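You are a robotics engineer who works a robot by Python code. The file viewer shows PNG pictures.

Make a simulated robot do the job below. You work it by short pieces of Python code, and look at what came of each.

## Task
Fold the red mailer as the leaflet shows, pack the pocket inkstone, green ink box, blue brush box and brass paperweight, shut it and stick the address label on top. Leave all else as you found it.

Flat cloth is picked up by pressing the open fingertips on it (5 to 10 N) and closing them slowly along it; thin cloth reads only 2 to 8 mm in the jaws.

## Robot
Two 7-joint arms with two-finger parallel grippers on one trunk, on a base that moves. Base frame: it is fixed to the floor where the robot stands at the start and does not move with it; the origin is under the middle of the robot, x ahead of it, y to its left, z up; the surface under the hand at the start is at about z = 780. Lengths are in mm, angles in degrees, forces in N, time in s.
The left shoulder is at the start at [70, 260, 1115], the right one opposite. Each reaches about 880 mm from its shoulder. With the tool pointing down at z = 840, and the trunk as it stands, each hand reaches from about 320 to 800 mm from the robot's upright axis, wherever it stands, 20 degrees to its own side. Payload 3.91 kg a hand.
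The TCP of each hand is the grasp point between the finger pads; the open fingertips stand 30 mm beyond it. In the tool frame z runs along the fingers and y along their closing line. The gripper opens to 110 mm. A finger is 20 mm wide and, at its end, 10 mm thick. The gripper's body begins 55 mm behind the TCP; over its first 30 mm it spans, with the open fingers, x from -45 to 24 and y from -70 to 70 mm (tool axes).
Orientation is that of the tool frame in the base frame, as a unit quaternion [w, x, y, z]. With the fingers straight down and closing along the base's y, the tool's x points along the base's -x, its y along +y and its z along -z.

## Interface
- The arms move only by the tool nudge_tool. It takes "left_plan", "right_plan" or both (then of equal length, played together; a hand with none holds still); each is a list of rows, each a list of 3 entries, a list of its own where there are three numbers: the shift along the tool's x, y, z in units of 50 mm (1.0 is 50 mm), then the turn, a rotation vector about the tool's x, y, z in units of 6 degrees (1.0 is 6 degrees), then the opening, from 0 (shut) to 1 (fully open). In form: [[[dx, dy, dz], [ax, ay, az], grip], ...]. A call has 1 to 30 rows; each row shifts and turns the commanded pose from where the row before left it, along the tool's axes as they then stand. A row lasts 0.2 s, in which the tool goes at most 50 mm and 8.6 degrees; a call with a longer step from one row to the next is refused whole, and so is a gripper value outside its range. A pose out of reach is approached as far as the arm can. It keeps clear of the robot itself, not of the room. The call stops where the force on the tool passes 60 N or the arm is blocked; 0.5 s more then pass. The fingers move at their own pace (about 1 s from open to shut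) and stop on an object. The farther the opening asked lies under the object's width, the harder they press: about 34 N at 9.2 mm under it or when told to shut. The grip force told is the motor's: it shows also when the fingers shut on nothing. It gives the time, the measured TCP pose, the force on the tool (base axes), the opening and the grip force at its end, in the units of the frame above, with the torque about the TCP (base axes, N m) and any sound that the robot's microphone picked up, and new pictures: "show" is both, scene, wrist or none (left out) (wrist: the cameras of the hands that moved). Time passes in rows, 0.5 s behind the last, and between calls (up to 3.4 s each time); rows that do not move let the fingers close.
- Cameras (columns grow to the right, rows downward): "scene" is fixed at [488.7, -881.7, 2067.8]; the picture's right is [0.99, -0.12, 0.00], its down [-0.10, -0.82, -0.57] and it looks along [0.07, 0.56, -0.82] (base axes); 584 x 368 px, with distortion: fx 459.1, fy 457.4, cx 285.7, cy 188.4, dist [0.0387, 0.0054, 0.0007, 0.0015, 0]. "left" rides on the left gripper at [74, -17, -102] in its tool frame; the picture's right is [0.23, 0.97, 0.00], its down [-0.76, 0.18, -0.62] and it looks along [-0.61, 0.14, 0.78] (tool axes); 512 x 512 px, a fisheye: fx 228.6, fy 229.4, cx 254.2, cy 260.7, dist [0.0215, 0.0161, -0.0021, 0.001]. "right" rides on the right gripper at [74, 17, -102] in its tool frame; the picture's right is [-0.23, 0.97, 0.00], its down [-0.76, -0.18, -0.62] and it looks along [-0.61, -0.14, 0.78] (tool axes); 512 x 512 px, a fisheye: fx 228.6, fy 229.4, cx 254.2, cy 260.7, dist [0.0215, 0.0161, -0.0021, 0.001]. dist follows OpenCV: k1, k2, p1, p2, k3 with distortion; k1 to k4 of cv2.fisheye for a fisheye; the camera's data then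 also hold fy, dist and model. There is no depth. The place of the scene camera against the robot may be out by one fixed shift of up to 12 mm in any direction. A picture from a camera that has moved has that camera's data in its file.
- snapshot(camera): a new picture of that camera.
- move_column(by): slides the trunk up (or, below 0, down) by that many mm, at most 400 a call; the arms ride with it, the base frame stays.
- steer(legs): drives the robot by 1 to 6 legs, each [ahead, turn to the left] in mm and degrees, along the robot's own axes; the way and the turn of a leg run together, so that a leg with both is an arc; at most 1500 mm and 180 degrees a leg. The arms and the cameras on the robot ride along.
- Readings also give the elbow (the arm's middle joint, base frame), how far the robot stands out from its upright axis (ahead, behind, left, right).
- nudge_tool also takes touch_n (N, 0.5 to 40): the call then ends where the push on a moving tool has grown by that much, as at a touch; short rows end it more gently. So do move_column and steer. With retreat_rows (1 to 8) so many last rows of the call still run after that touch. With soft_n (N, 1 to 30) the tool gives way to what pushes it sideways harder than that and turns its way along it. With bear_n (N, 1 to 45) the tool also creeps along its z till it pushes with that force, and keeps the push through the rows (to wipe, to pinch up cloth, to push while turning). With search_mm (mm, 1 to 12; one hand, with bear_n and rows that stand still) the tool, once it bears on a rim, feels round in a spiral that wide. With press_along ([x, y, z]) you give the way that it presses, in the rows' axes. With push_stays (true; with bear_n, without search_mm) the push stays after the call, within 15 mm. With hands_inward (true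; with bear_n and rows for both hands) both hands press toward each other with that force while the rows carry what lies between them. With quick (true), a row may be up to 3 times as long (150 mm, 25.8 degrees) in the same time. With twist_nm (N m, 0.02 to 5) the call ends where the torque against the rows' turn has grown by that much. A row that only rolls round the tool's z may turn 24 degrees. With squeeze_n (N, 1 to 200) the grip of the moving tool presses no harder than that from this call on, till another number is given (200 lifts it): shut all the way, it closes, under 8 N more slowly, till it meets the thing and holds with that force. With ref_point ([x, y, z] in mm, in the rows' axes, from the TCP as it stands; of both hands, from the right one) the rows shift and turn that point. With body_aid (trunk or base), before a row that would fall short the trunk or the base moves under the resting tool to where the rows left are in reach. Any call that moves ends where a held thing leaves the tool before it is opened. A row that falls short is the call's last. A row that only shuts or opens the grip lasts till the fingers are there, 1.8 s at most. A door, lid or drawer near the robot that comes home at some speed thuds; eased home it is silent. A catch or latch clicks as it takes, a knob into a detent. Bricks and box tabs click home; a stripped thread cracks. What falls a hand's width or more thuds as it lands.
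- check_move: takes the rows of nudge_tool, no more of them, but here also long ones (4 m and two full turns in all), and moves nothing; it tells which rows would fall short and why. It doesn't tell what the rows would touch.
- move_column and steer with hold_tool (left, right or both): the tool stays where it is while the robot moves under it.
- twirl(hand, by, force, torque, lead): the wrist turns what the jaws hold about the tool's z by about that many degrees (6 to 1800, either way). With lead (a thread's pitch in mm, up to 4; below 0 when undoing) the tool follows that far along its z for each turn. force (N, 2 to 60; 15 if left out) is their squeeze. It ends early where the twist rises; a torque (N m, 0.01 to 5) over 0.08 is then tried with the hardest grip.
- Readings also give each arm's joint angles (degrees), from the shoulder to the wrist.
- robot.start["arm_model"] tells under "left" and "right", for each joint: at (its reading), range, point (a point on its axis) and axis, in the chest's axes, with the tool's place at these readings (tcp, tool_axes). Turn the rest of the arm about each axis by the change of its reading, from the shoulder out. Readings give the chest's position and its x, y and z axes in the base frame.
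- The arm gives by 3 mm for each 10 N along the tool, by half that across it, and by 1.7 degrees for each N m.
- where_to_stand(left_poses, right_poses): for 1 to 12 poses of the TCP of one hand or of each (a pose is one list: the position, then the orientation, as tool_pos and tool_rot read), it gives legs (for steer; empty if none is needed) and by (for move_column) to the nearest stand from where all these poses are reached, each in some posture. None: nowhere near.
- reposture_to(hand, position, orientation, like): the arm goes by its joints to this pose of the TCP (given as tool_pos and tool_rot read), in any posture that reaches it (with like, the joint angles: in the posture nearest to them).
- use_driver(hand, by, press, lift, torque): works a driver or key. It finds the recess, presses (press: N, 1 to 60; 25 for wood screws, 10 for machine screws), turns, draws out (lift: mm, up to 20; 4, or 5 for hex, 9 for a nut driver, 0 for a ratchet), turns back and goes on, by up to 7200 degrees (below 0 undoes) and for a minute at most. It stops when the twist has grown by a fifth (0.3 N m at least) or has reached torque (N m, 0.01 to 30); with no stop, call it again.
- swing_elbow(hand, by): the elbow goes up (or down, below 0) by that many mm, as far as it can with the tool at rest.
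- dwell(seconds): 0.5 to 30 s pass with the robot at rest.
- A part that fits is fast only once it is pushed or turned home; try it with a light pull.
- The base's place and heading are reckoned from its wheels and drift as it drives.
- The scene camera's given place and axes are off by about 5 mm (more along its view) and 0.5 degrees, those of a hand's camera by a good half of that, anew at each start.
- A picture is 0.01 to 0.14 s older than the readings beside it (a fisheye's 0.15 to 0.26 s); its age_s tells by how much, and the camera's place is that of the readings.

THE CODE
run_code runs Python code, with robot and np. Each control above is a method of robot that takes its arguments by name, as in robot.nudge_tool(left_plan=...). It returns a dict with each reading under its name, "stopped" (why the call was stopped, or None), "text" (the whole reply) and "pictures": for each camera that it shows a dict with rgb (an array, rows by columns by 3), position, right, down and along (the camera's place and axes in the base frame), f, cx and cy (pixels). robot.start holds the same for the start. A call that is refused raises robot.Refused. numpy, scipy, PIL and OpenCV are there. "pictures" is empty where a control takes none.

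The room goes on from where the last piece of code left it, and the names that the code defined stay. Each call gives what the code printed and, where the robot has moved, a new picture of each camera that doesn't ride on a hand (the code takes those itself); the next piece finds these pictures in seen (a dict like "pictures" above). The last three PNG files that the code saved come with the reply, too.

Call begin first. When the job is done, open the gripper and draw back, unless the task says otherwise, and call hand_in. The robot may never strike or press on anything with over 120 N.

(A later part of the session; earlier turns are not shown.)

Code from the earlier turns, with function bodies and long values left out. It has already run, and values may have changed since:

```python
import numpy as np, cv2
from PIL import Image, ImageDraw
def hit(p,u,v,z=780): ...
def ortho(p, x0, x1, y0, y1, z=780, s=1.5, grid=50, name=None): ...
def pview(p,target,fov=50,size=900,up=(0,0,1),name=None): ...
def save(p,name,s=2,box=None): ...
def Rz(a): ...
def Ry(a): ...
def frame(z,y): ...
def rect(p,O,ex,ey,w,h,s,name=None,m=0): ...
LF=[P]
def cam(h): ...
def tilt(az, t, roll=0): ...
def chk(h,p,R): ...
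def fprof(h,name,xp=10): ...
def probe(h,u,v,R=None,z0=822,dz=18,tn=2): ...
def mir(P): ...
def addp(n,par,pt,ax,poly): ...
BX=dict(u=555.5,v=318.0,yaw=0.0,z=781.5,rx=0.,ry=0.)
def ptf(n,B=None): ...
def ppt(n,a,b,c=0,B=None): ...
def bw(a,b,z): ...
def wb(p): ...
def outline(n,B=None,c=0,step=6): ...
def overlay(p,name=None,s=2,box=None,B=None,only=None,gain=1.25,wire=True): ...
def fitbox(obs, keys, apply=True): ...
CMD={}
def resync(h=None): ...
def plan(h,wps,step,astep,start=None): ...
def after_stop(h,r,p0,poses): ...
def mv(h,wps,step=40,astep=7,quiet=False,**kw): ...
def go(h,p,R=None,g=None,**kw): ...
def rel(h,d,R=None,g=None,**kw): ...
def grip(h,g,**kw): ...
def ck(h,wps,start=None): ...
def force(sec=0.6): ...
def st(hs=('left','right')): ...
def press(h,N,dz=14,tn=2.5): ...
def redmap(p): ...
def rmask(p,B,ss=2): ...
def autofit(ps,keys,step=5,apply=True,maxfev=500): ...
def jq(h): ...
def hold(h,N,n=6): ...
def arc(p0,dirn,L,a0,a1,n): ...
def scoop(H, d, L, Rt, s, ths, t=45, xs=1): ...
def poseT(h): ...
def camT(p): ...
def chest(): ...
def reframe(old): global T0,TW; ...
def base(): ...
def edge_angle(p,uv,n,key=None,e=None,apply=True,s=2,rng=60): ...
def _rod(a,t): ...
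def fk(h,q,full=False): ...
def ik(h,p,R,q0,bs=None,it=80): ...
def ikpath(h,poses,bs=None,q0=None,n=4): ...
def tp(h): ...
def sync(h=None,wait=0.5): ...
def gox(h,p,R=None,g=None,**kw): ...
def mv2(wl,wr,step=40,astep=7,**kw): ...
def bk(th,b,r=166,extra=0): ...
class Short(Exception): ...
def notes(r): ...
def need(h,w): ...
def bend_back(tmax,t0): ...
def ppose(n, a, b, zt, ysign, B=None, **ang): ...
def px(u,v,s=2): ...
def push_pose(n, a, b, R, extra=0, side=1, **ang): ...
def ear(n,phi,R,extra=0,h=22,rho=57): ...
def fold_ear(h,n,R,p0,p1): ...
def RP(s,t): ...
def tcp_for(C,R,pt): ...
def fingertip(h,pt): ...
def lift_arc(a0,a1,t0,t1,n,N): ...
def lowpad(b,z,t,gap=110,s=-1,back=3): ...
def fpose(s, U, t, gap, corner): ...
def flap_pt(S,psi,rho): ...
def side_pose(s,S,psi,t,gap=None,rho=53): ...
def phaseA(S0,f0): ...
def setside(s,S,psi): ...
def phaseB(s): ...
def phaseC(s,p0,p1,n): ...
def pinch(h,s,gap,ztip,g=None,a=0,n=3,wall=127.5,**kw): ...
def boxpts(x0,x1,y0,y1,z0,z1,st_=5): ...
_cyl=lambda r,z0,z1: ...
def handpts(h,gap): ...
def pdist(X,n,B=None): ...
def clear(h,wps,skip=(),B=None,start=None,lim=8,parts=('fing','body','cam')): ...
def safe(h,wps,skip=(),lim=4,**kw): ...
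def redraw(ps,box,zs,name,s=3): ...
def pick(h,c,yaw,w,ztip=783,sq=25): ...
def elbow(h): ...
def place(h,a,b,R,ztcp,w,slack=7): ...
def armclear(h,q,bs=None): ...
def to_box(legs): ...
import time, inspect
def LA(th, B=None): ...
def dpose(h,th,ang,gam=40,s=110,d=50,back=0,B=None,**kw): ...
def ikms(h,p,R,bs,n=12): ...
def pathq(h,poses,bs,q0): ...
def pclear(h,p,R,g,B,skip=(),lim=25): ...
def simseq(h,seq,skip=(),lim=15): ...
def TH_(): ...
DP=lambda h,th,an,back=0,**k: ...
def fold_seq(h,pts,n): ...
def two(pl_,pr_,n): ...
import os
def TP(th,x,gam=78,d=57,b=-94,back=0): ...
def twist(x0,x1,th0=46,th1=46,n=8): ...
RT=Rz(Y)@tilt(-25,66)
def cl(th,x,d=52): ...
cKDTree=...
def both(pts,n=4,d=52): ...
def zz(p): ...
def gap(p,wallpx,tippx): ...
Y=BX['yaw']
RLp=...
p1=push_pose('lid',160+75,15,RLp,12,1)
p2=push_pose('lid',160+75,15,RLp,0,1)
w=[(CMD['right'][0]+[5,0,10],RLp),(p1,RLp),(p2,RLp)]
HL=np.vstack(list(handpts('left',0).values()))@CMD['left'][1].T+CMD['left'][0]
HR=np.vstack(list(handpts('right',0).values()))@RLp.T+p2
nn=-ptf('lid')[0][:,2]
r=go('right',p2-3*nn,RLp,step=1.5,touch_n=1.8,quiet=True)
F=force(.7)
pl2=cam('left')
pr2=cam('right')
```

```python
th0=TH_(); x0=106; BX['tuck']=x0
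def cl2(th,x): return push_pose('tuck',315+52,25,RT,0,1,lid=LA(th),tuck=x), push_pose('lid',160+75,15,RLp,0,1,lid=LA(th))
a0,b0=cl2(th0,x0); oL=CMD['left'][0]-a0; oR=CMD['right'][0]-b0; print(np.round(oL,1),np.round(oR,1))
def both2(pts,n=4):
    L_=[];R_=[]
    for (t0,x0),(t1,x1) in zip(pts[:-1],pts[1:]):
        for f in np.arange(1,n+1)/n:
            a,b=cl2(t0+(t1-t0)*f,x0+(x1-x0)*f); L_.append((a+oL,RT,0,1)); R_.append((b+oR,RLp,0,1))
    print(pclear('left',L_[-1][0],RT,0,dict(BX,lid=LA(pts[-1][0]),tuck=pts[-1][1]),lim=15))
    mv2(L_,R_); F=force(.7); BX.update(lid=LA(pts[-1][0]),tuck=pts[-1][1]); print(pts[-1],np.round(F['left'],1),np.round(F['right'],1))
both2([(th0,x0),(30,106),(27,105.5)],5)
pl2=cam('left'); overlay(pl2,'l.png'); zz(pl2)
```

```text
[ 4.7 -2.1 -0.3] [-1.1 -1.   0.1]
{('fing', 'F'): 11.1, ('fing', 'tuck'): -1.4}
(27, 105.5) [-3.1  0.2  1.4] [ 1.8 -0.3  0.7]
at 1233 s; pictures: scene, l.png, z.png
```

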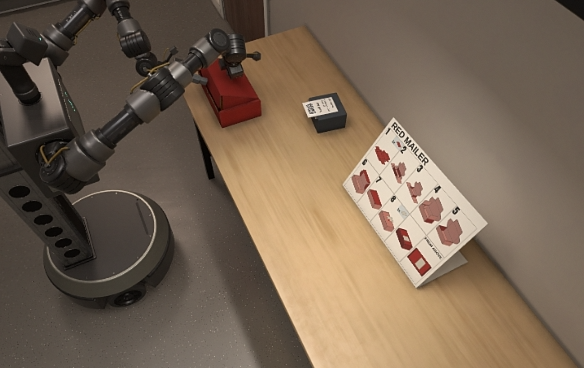

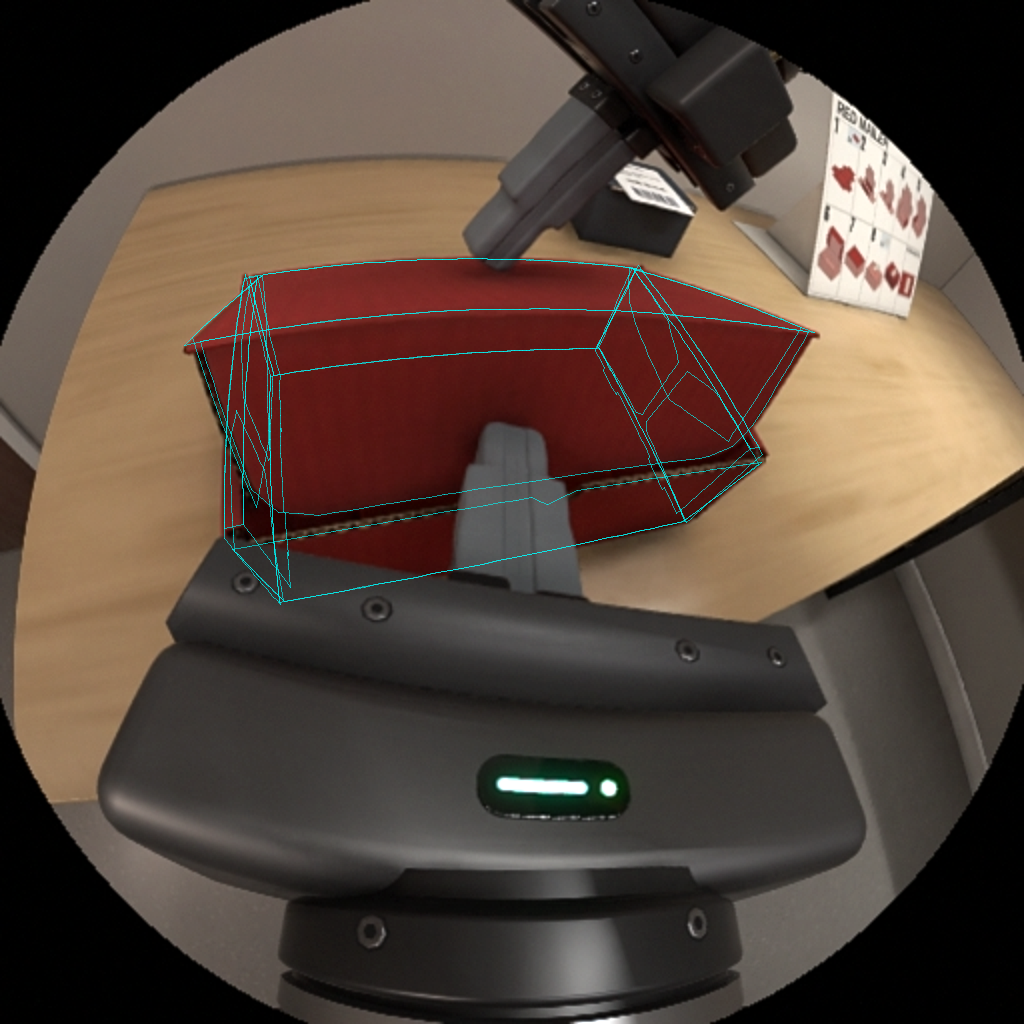

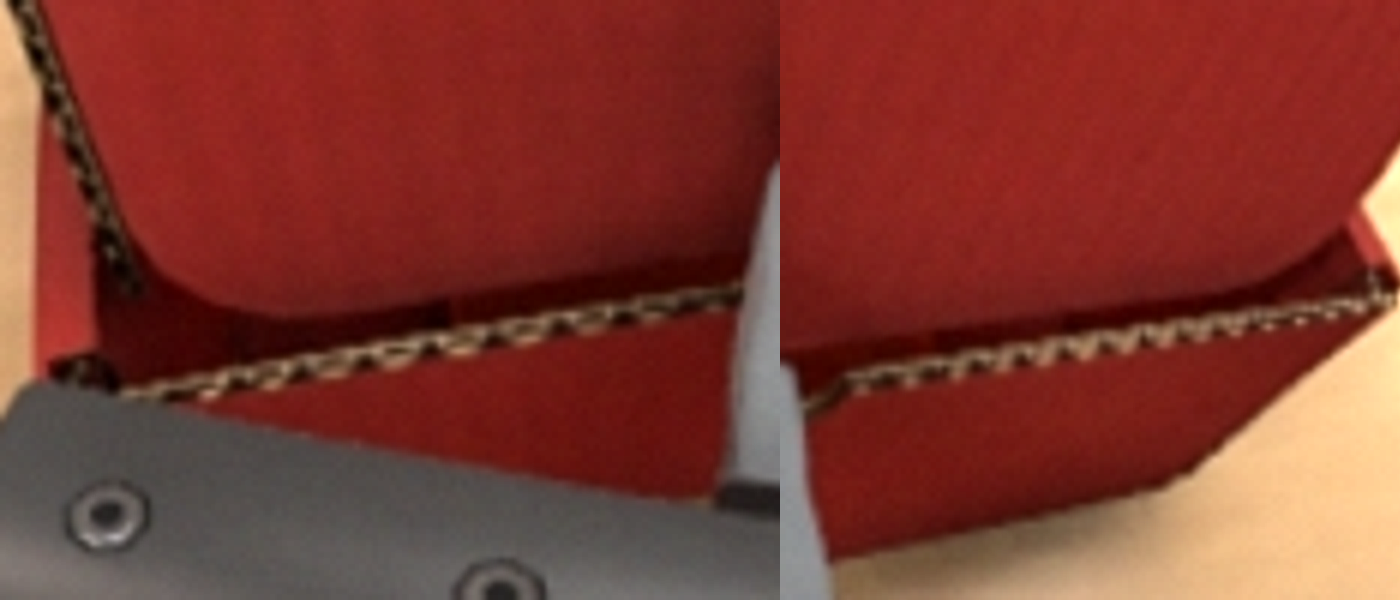

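```python
both2([(27,105.5),(24.5,103.5)],4)
mv('right',[(cl2(t,100)[1]+oR,RLp,0,2) for t in (23,21.5,20,18.5,17)]); F=force(.7); print(np.round(F['left'],1),np.round(F['right'],1))
BX.update(lid=LA(17),tuck=100)
pl2=cam('left'); zz(pl2)
rel('left',[-14,0,3],step=2.5); F=force(.7); print(np.round(F['left'],1),np.round(F['right'],1))
rel('left',[-25,5,15],step=10); sync('left')
pl2=cam('left'); pr2=cam('right'); autofit([pl2,pr2],['u','v','yaw','lid','B'],step=2); print(TH_()); overlay(pl2,'l.png',wire=False); overlay(pr2,'r.png')
```

```text
{('fing', 'F'): 4.4, ('fing', 'tuck'): -1.5}
(24.5, 103.5) [-2.5 -1.   0.5] [2.  1.  1.5]
[-4.1 -0.  -3.2] [6.6 1.5 8. ]
[-0.2 -0.   0.1] [ 2.  -0.2  2.6]
fit {'u': 554.4, 'v': 292.4, 'yaw': -1.5, 'lid': 70.7, 'B': 91.2} cost 1069 -> 865
18.072674003217145
at 1242 s; pictures: scene, z.png, l.png, r.png
```

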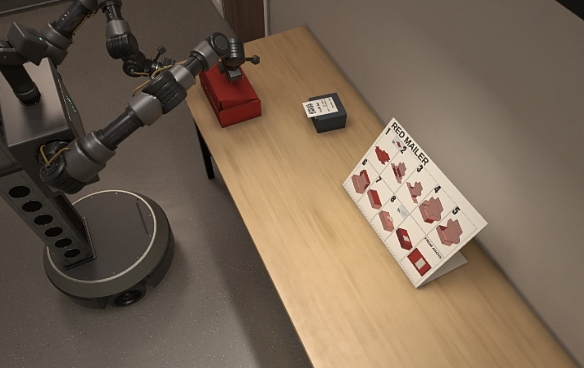

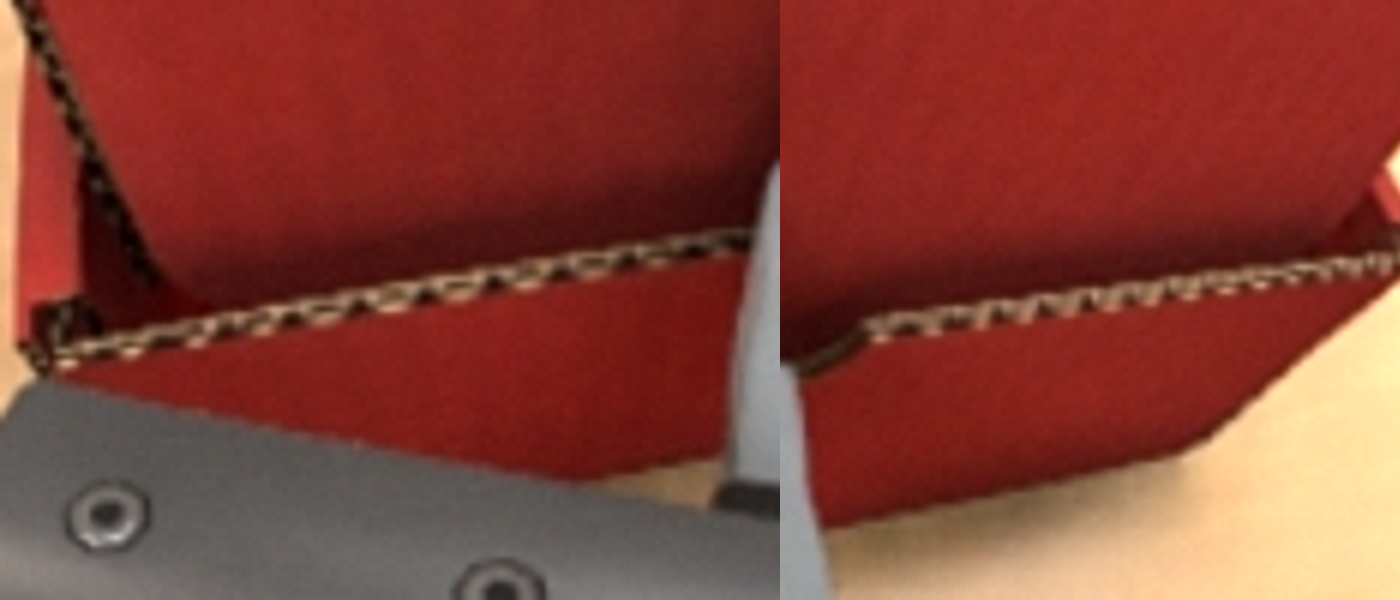

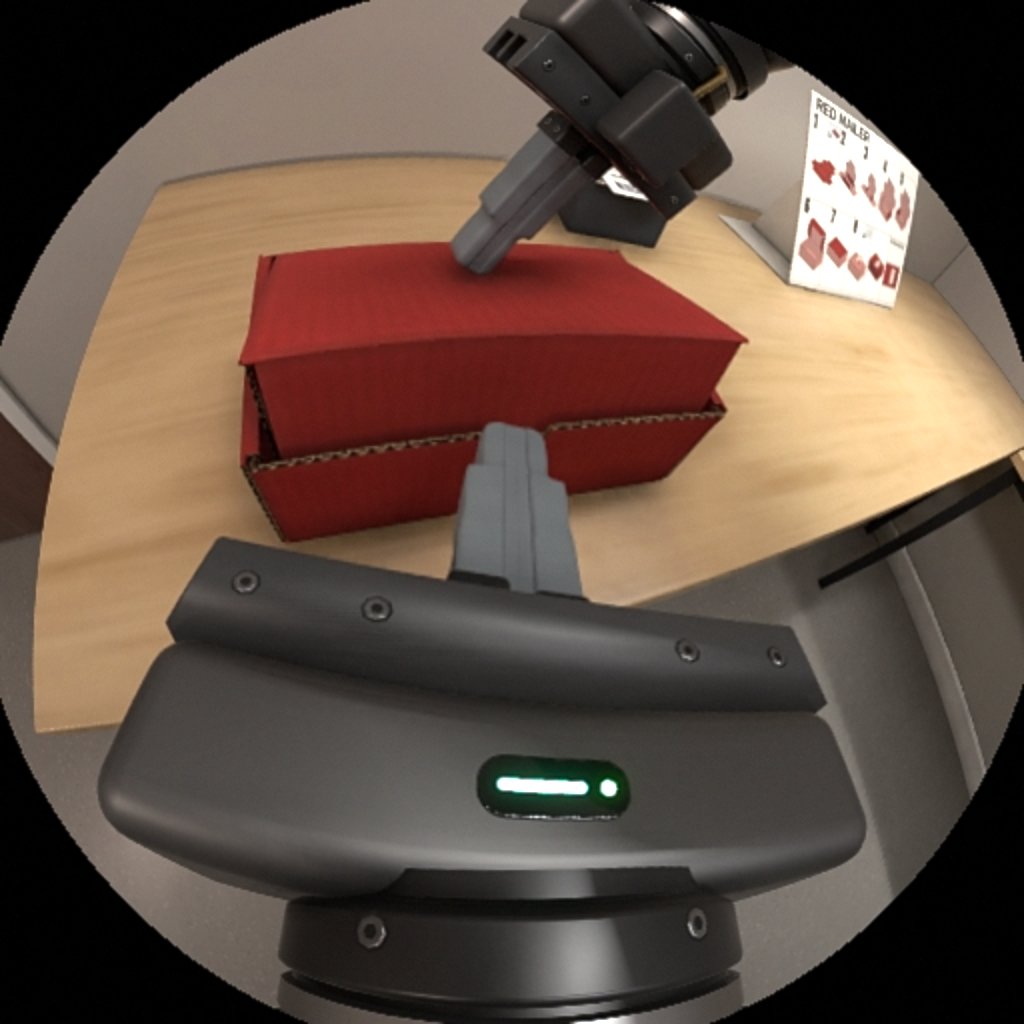

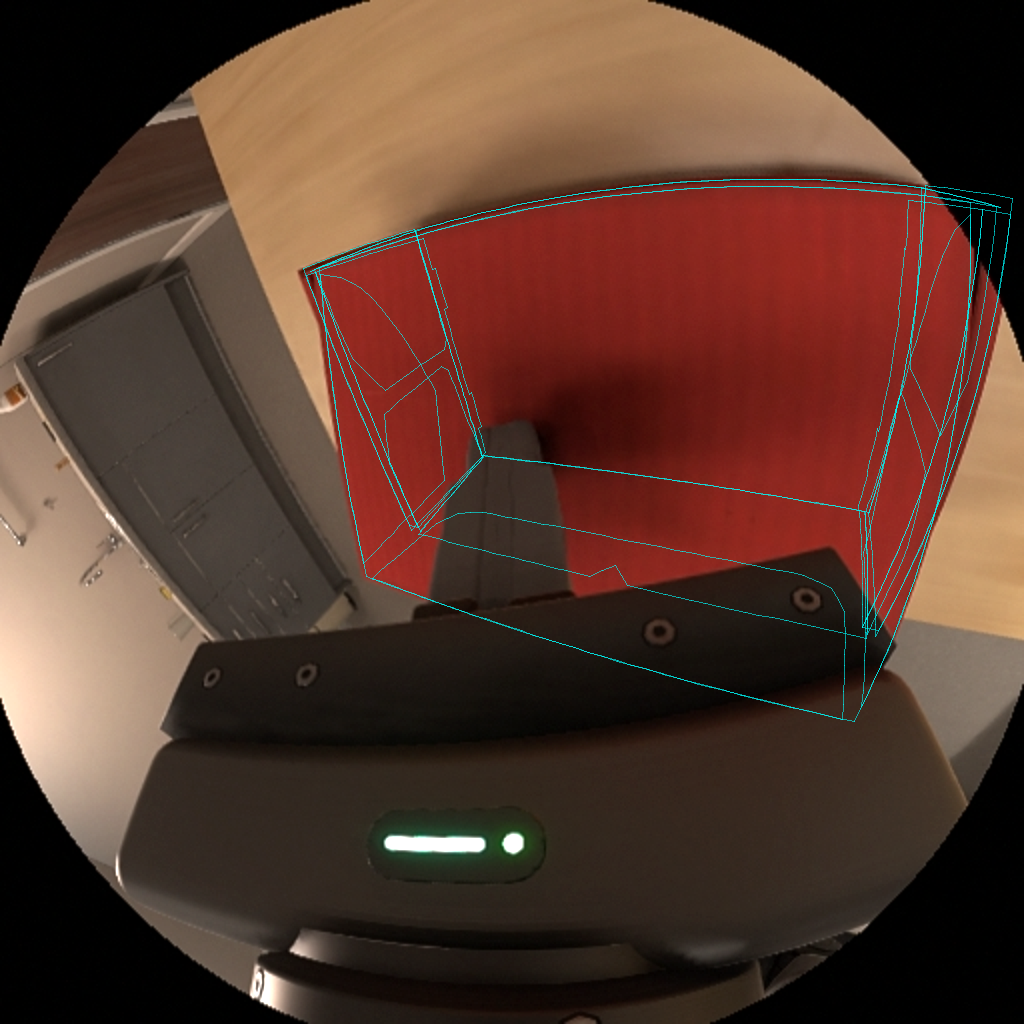

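```python
rel('right',[2,0,14],step=3); sync('right')
pl2=cam('left'); pr2=cam('right'); autofit([pl2,pr2],['lid'],step=2); th=TH_(); print(th)
PP=lambda t,e=0: push_pose('lid',160+132,0,RLp,e,1,lid=LA(t))
safe('right',[(PP(th,10),RLp)],lim=5,step=12); sync('right')
for t in (14,9,5):
    mv('right',[(PP(t),RLp)],step=2.5); F=force(.6); print(t,np.round(F['right'],1),np.round(wb(tp('right')[0]),1))
r=mv('right',[(PP(-3),RLp)],step=1.2,touch_n=8,quiet=True); F=force(.6); print(r['stopped'],np.round(F['right'],1),np.round(tp('right')[0]-PP(0),1))
pl2=cam('left'); overlay(pl2,'l.png',wire=False)
```

```text
fit {'lid': 70.4} cost 922 -> 887
18.385174003217145
14 [ 1.8 -1.1  1.6] [-49.1 -16.1 929.1]
9 [ 1.  -0.2  1.4] [-52.9 -16.2 915.9]
5 [0.2 1.6 1.3] [-54.4 -17.9 906.6]
None [-0.  -0.1  6.1] [-0.7 -2.3 -2.8]
at 1256 s; pictures: scene, l.png
```

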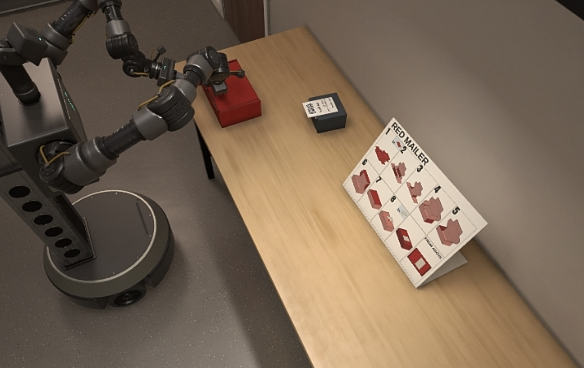

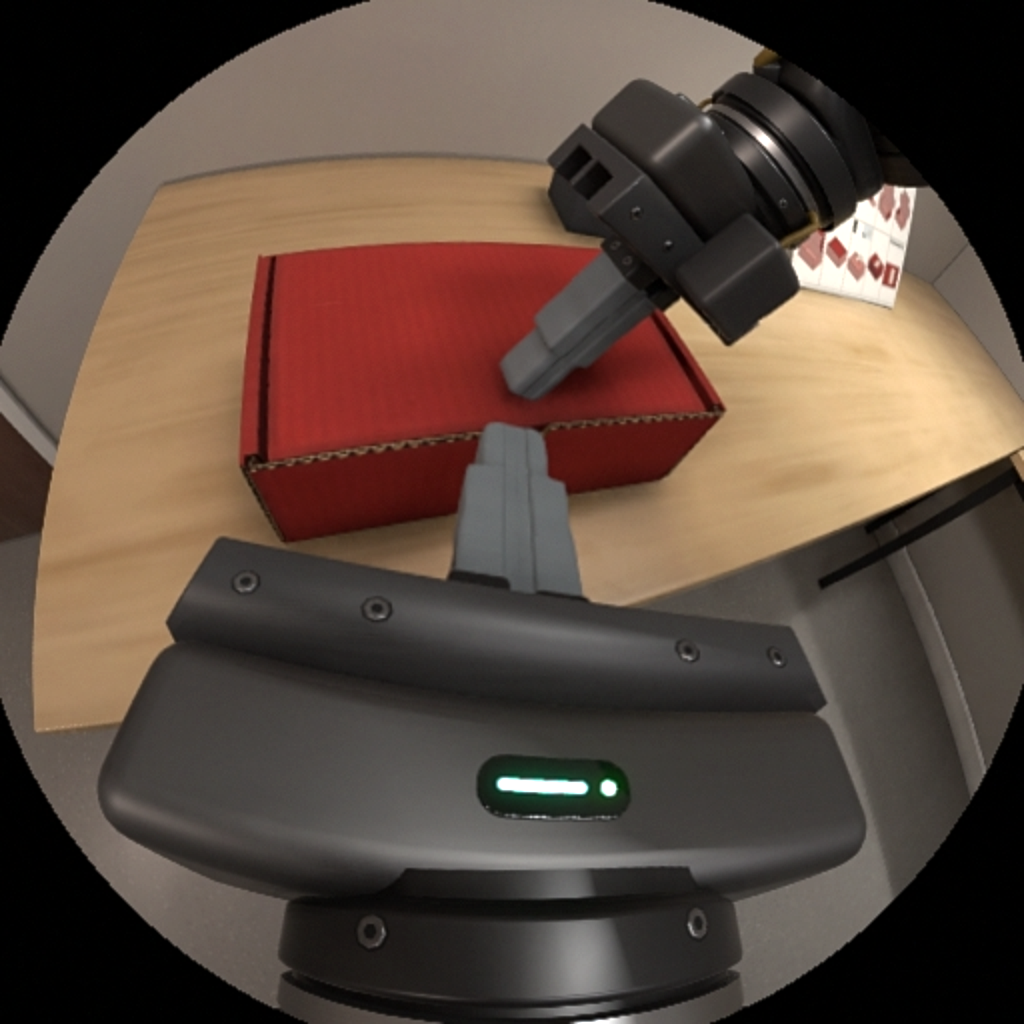

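```python
rel('right',[0,0,12],step=1.5); F=force(.6); print(np.round(F['right'],1))
rel('right',[0,-20,50],step=15); sync('right')
pa=cam('left'); force(10); pb=cam('left'); pr2=cam('right')
BX.update(lid=LA(0),tuck=90); autofit([pb,pr2],['u','v','yaw','lid'],step=1.5); print(TH_())
im=Image.new('RGB',(1400,900))
for i,p in enumerate([pl2,pa,pb]):
    overlay(p,'t.png',s=6,box=(110,200,225,250),wire=False,gain=1.6); im.paste(Image.open('t.png').convert('RGB'),(0,300*i))
    overlay(p,'t.png',s=6,box=(260,180,375,230),wire=False,gain=1.6); im.paste(Image.open('t.png').convert('RGB'),(700,300*i))
os.remove('t.png'); im.save('z.png'); overlay(pb,'l.png',wire=False); overlay(pr2,'r.png',wire=False)
```

```text
[-0.1 -0.2 -0.1]
sync right [ 0.1 -3.4 -1.1]
fit {'u': 554.6, 'v': 290.9, 'yaw': -0.9, 'lid': 89.5} cost 2087 -> 1747
-0.7155955441767787
at 1270 s; pictures: scene, z.png, l.png, r.png
```

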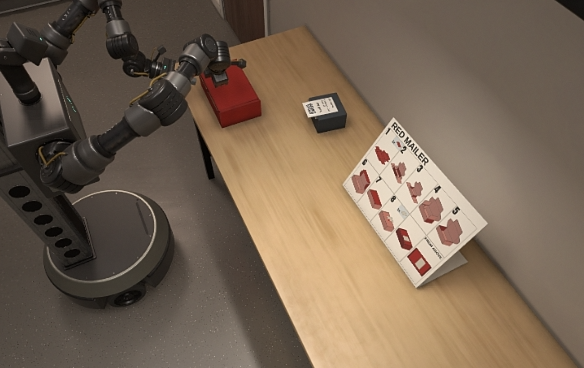

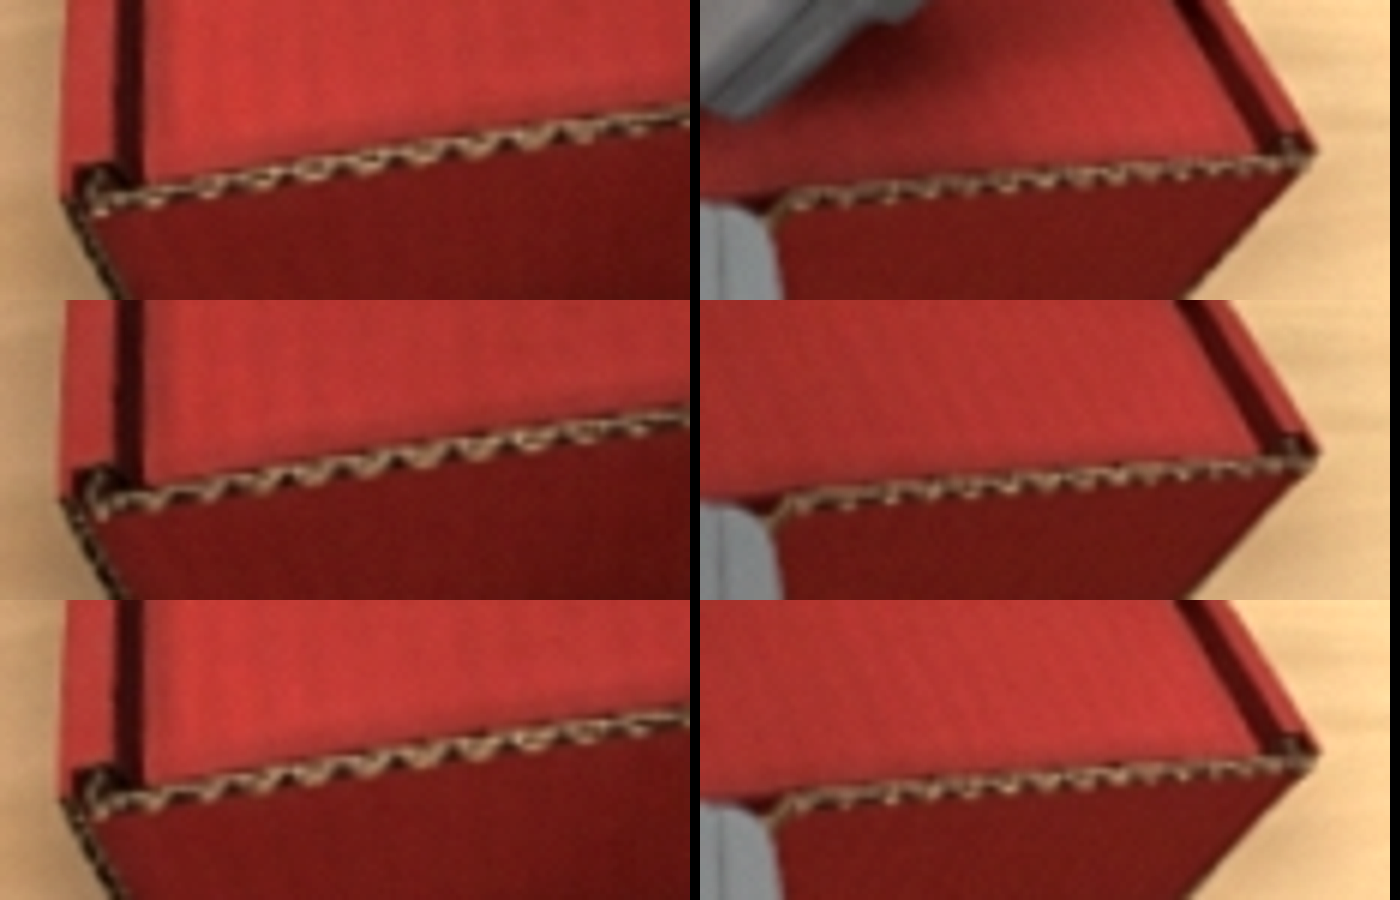

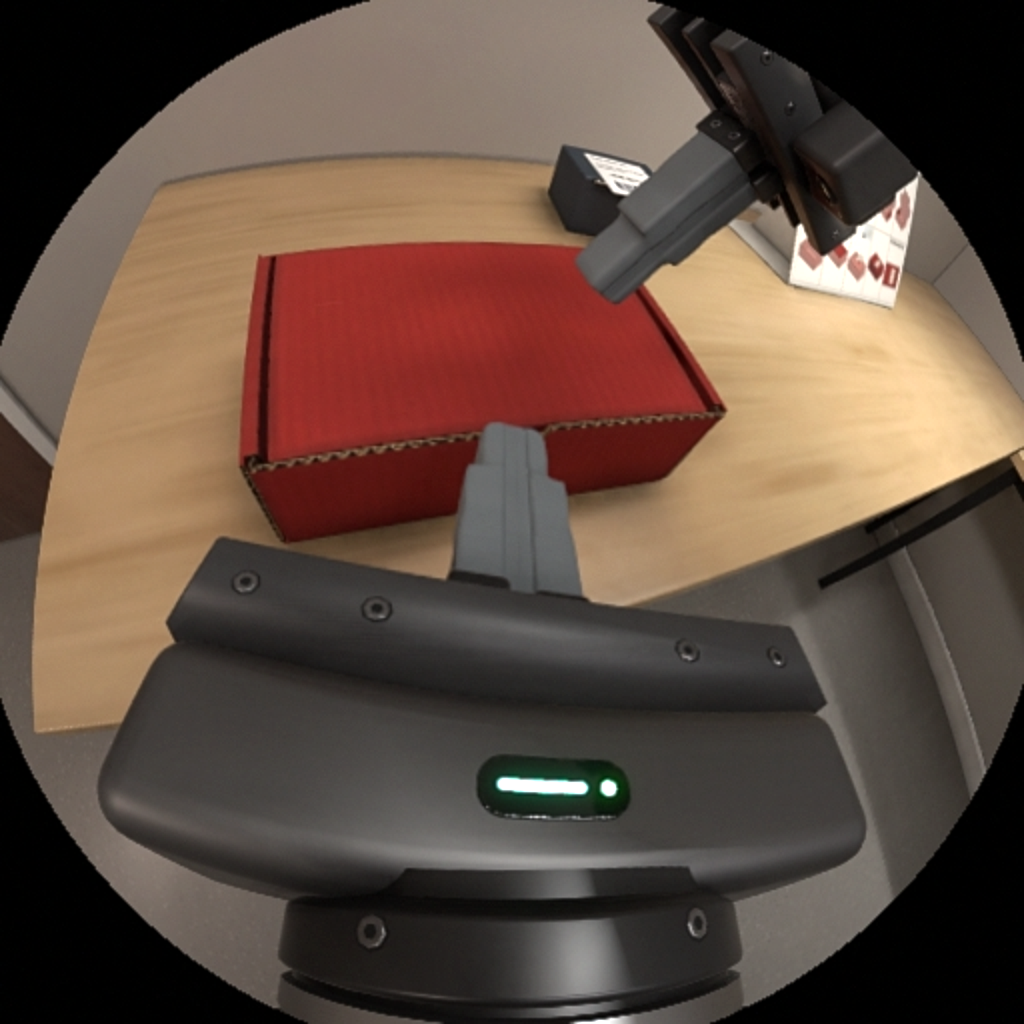

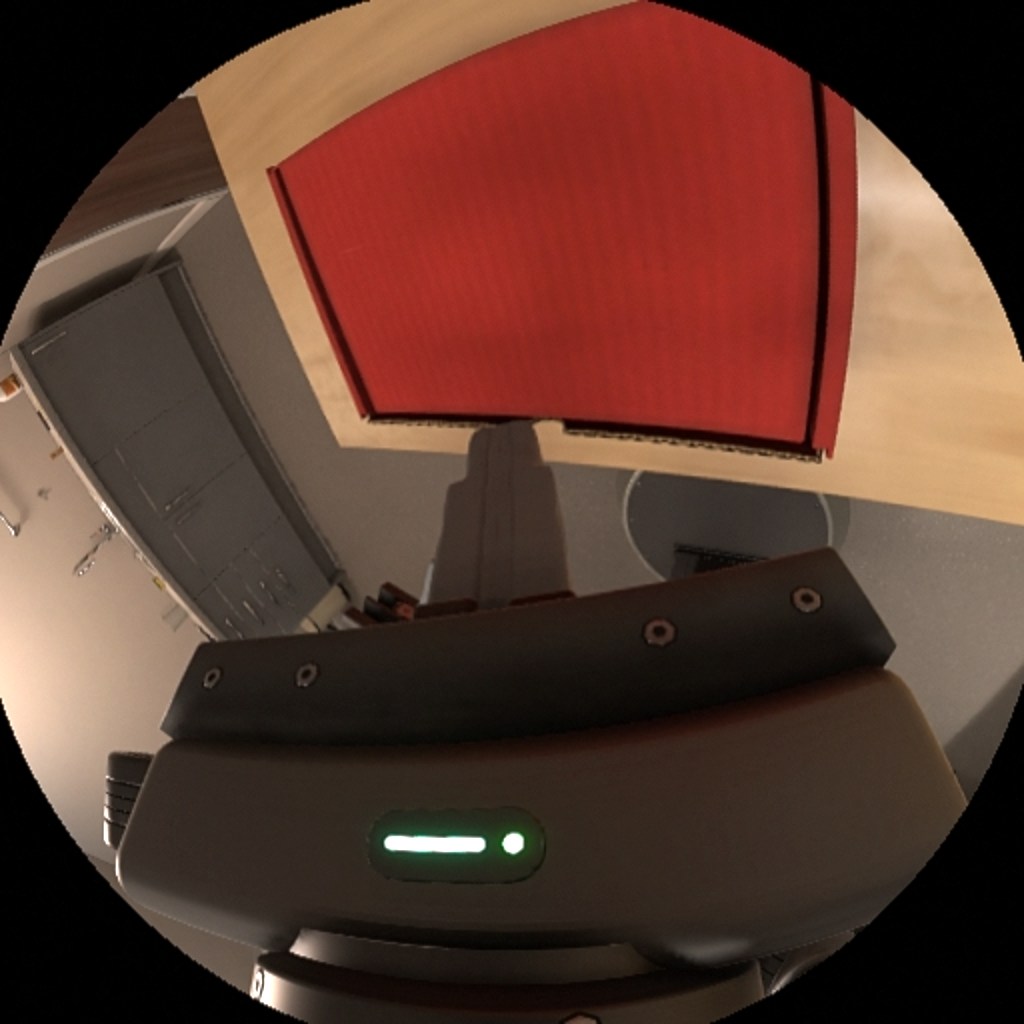

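```python
w=[([500,170,990],Rz(45)@tilt(0,35,0) if False else tilt(40,40,0),0),([600,60,950],tilt(0,60),0)]
print(np.round(CMD['right'][1],2)); print(clear('right',w,lim=20),ck('right',w))
```

```text
[[ 1.   -0.02  0.01]
 [-0.02 -0.87  0.5 ]
 [-0.   -0.5  -0.87]]
{} every row is in reach
at 1270 s; pictures: scene
```

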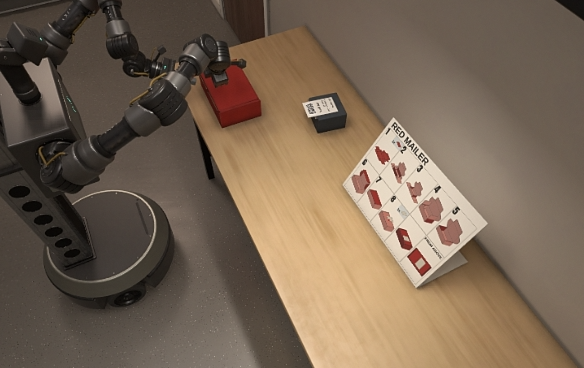

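```python
mv('right',w,step=25); sync('right'); D1=cam('right'); save(D1,'r.png')
safe('left',[([420,480,980],tilt(-20,35),0)],lim=15,step=25); sync('left')
w=[([690,50,900],tilt(0,70),0)]; print(ck('right',w)); st(); print(base())
ortho(D1,720,940,-60,140,z=860,s=4,grid=20,name='o.png')
```

```text
every row is in reach
  left [418.8 481.7 979.6] err [-0.4  2.8  0.1] [-0.1  0.1  0.1] F [ 0.1 -0.   0.2] gap 0.0 gf 2.3 J [ 139   36 -115  118  -60    6  -26]
  right [598.4  63.3 950.2] err [ 0.2  1.6 -1.5] [-0.1  0.1  0.1] F [ 0.2  0.2 -0.3] gap 0.0 gf 19.8 J [ 126   26 -125   97  -46  -27  -22]
[-123.9  279.3  977.2    0.4]
at 1277 s; pictures: scene, r.png, o.png
```

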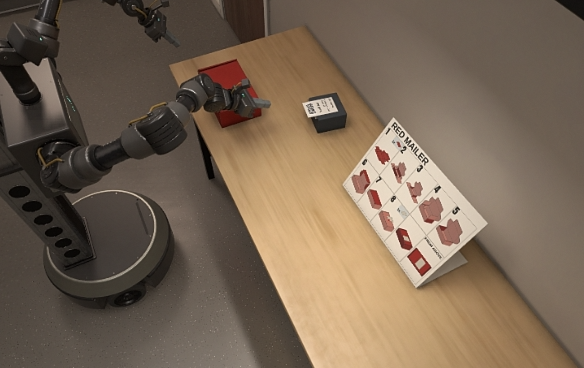

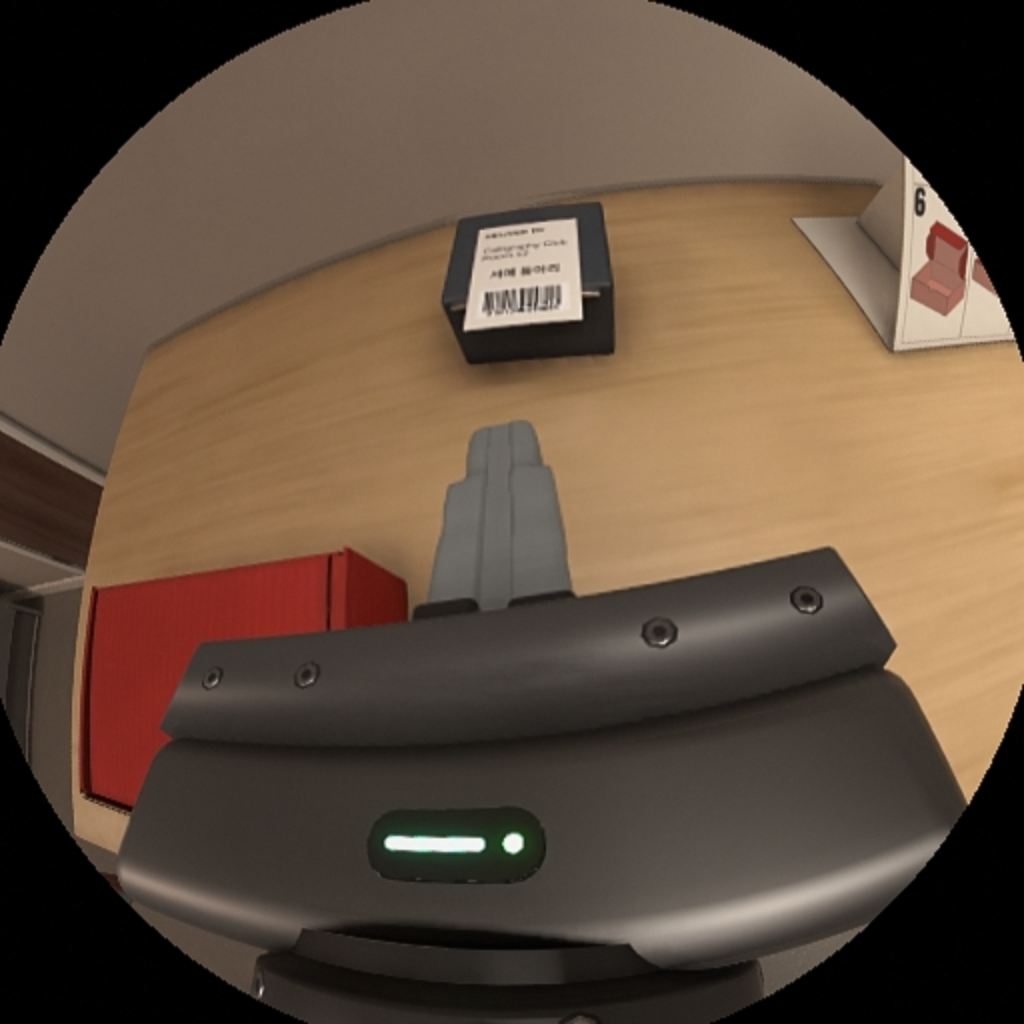

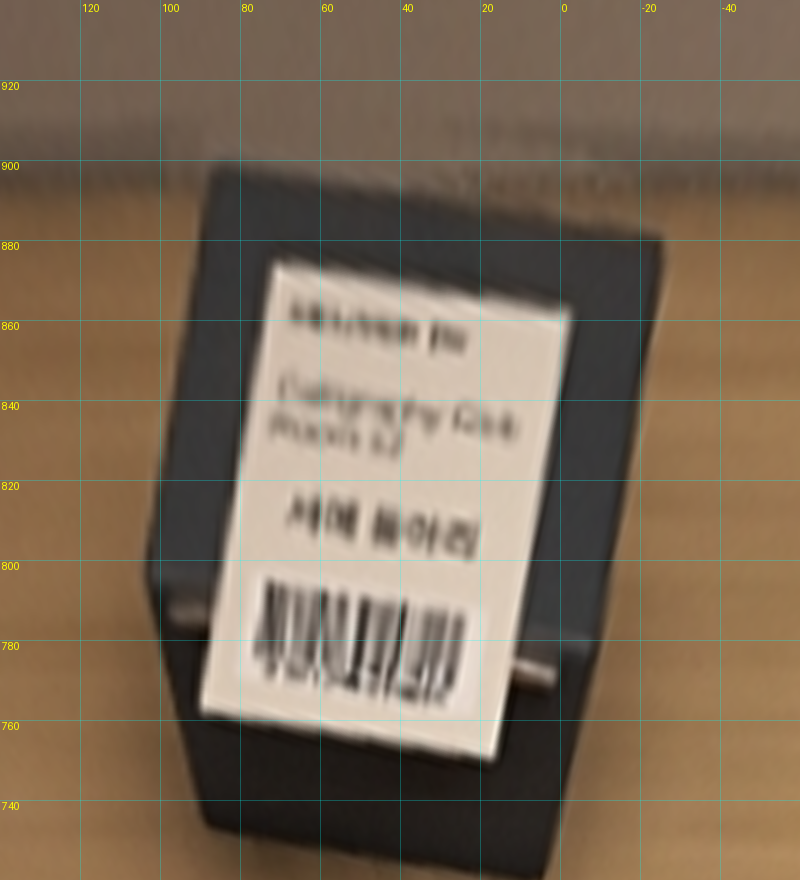

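```python
mv('right',[([715,55,905],tilt(-9,55),0)],step=25); sync('right'); D2=cam('right'); save(D2,'r.png')
AZ=-9.2
def RH(az,pitch): return Rz(az)@Ry(pitch)@frame([1,0,0],[0,0,-1])
print(np.round(RH(0,0),2))
w=[([670,60,900],tilt(-9,75),0),([670,65,875],RH(AZ,0),0.2)]
print(clear('right',w,lim=40)); print(ck('right',w+[([750,54,860],)]))
```

```text
[[ 0.  0.  1.]
 [-1.  0.  0.]
 [ 0. -1.  0.]]
{('body', 'SR'): (14.5, 24), ('body', 'spR'): (15.2, 24), ('body', 'F'): (16.7, 24), ('body', 'eFR'): (16.8, 24), ('body', 'IR'): (22.0, 24), ('body', 'lid'): (25.5, 24), ('body', 'dR'): (26.5, 24), ('body', 'tuck'): (29.7, 24), ('body', 'table'): (39.0, 24), ('body', 'eBR'): (37.1, 24)}
every row is in reach
at 1279 s; pictures: scene, r.png
```

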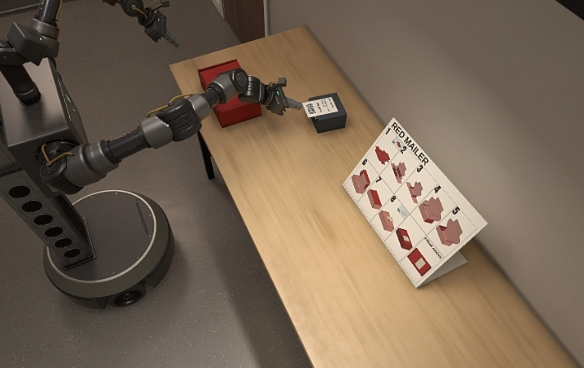

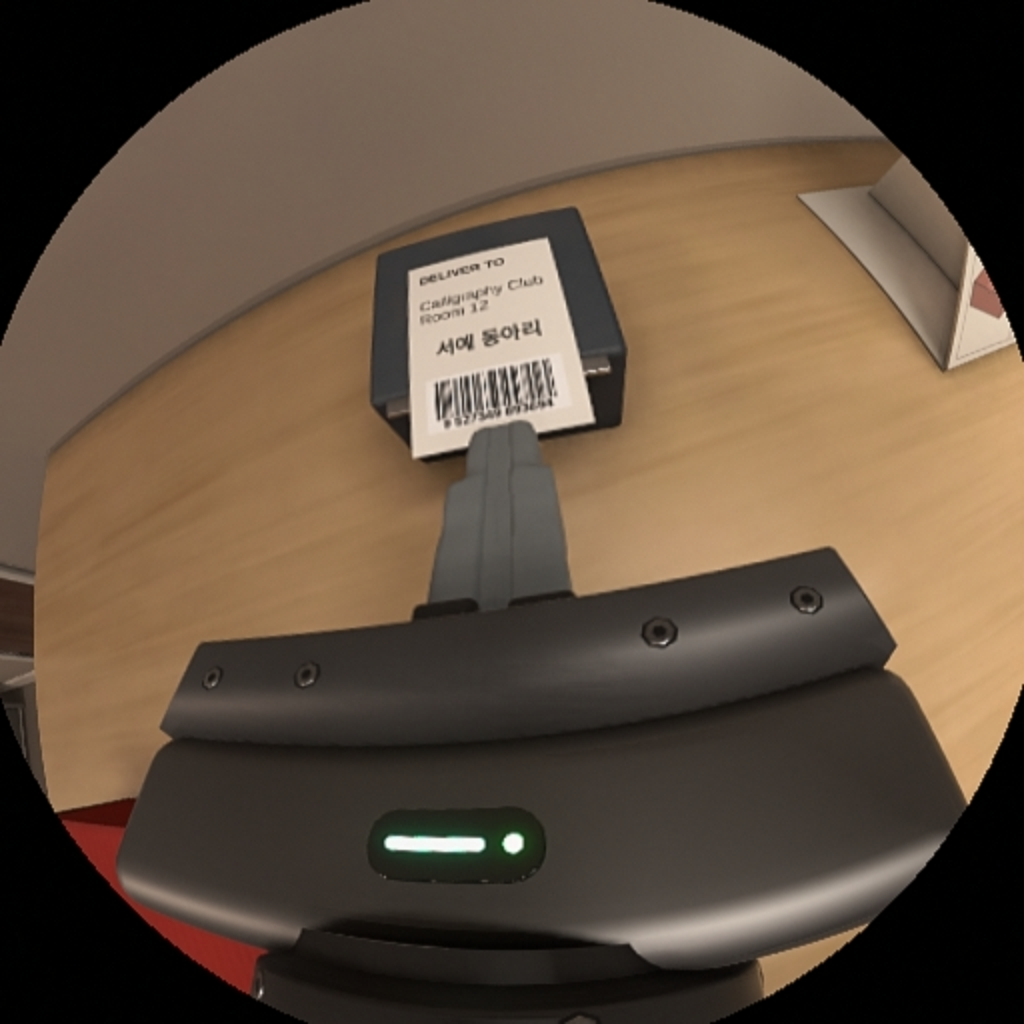

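```python
w=[([640,-50,940],tilt(-10,65),0),([600,-330,880],tilt(-25,95),0)]
w=[([640,-50,940],tilt(-10,65),0),([610,-400,880],tilt(-25,88),0)]
print(ck('right',w))
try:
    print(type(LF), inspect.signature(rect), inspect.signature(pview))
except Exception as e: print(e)
```

```text
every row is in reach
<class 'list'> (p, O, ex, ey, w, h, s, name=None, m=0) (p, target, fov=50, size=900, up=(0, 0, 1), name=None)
at 1279 s; pictures: scene
```

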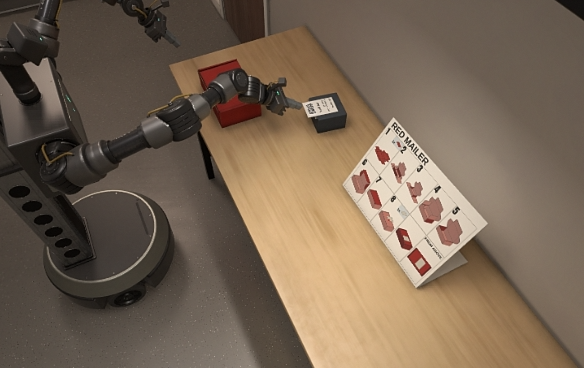

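```python
w2=w+[([680,-430,858],tilt(-28,78),0)]
t=ck('right',w2); print(t)
mv('right',w2 if 'every row' in t else w,step=30); sync('right'); P=cam('right'); save(P,'r.png')
ey=np.array([890-747,0,1044-780.]); ey/=np.linalg.norm(ey)
pview(P,np.array([795,-500,865.]),fov=62,size=1100,name='z.png')
```

```text
every row is in reach
at 1284 s; pictures: scene, r.png, z.png
```

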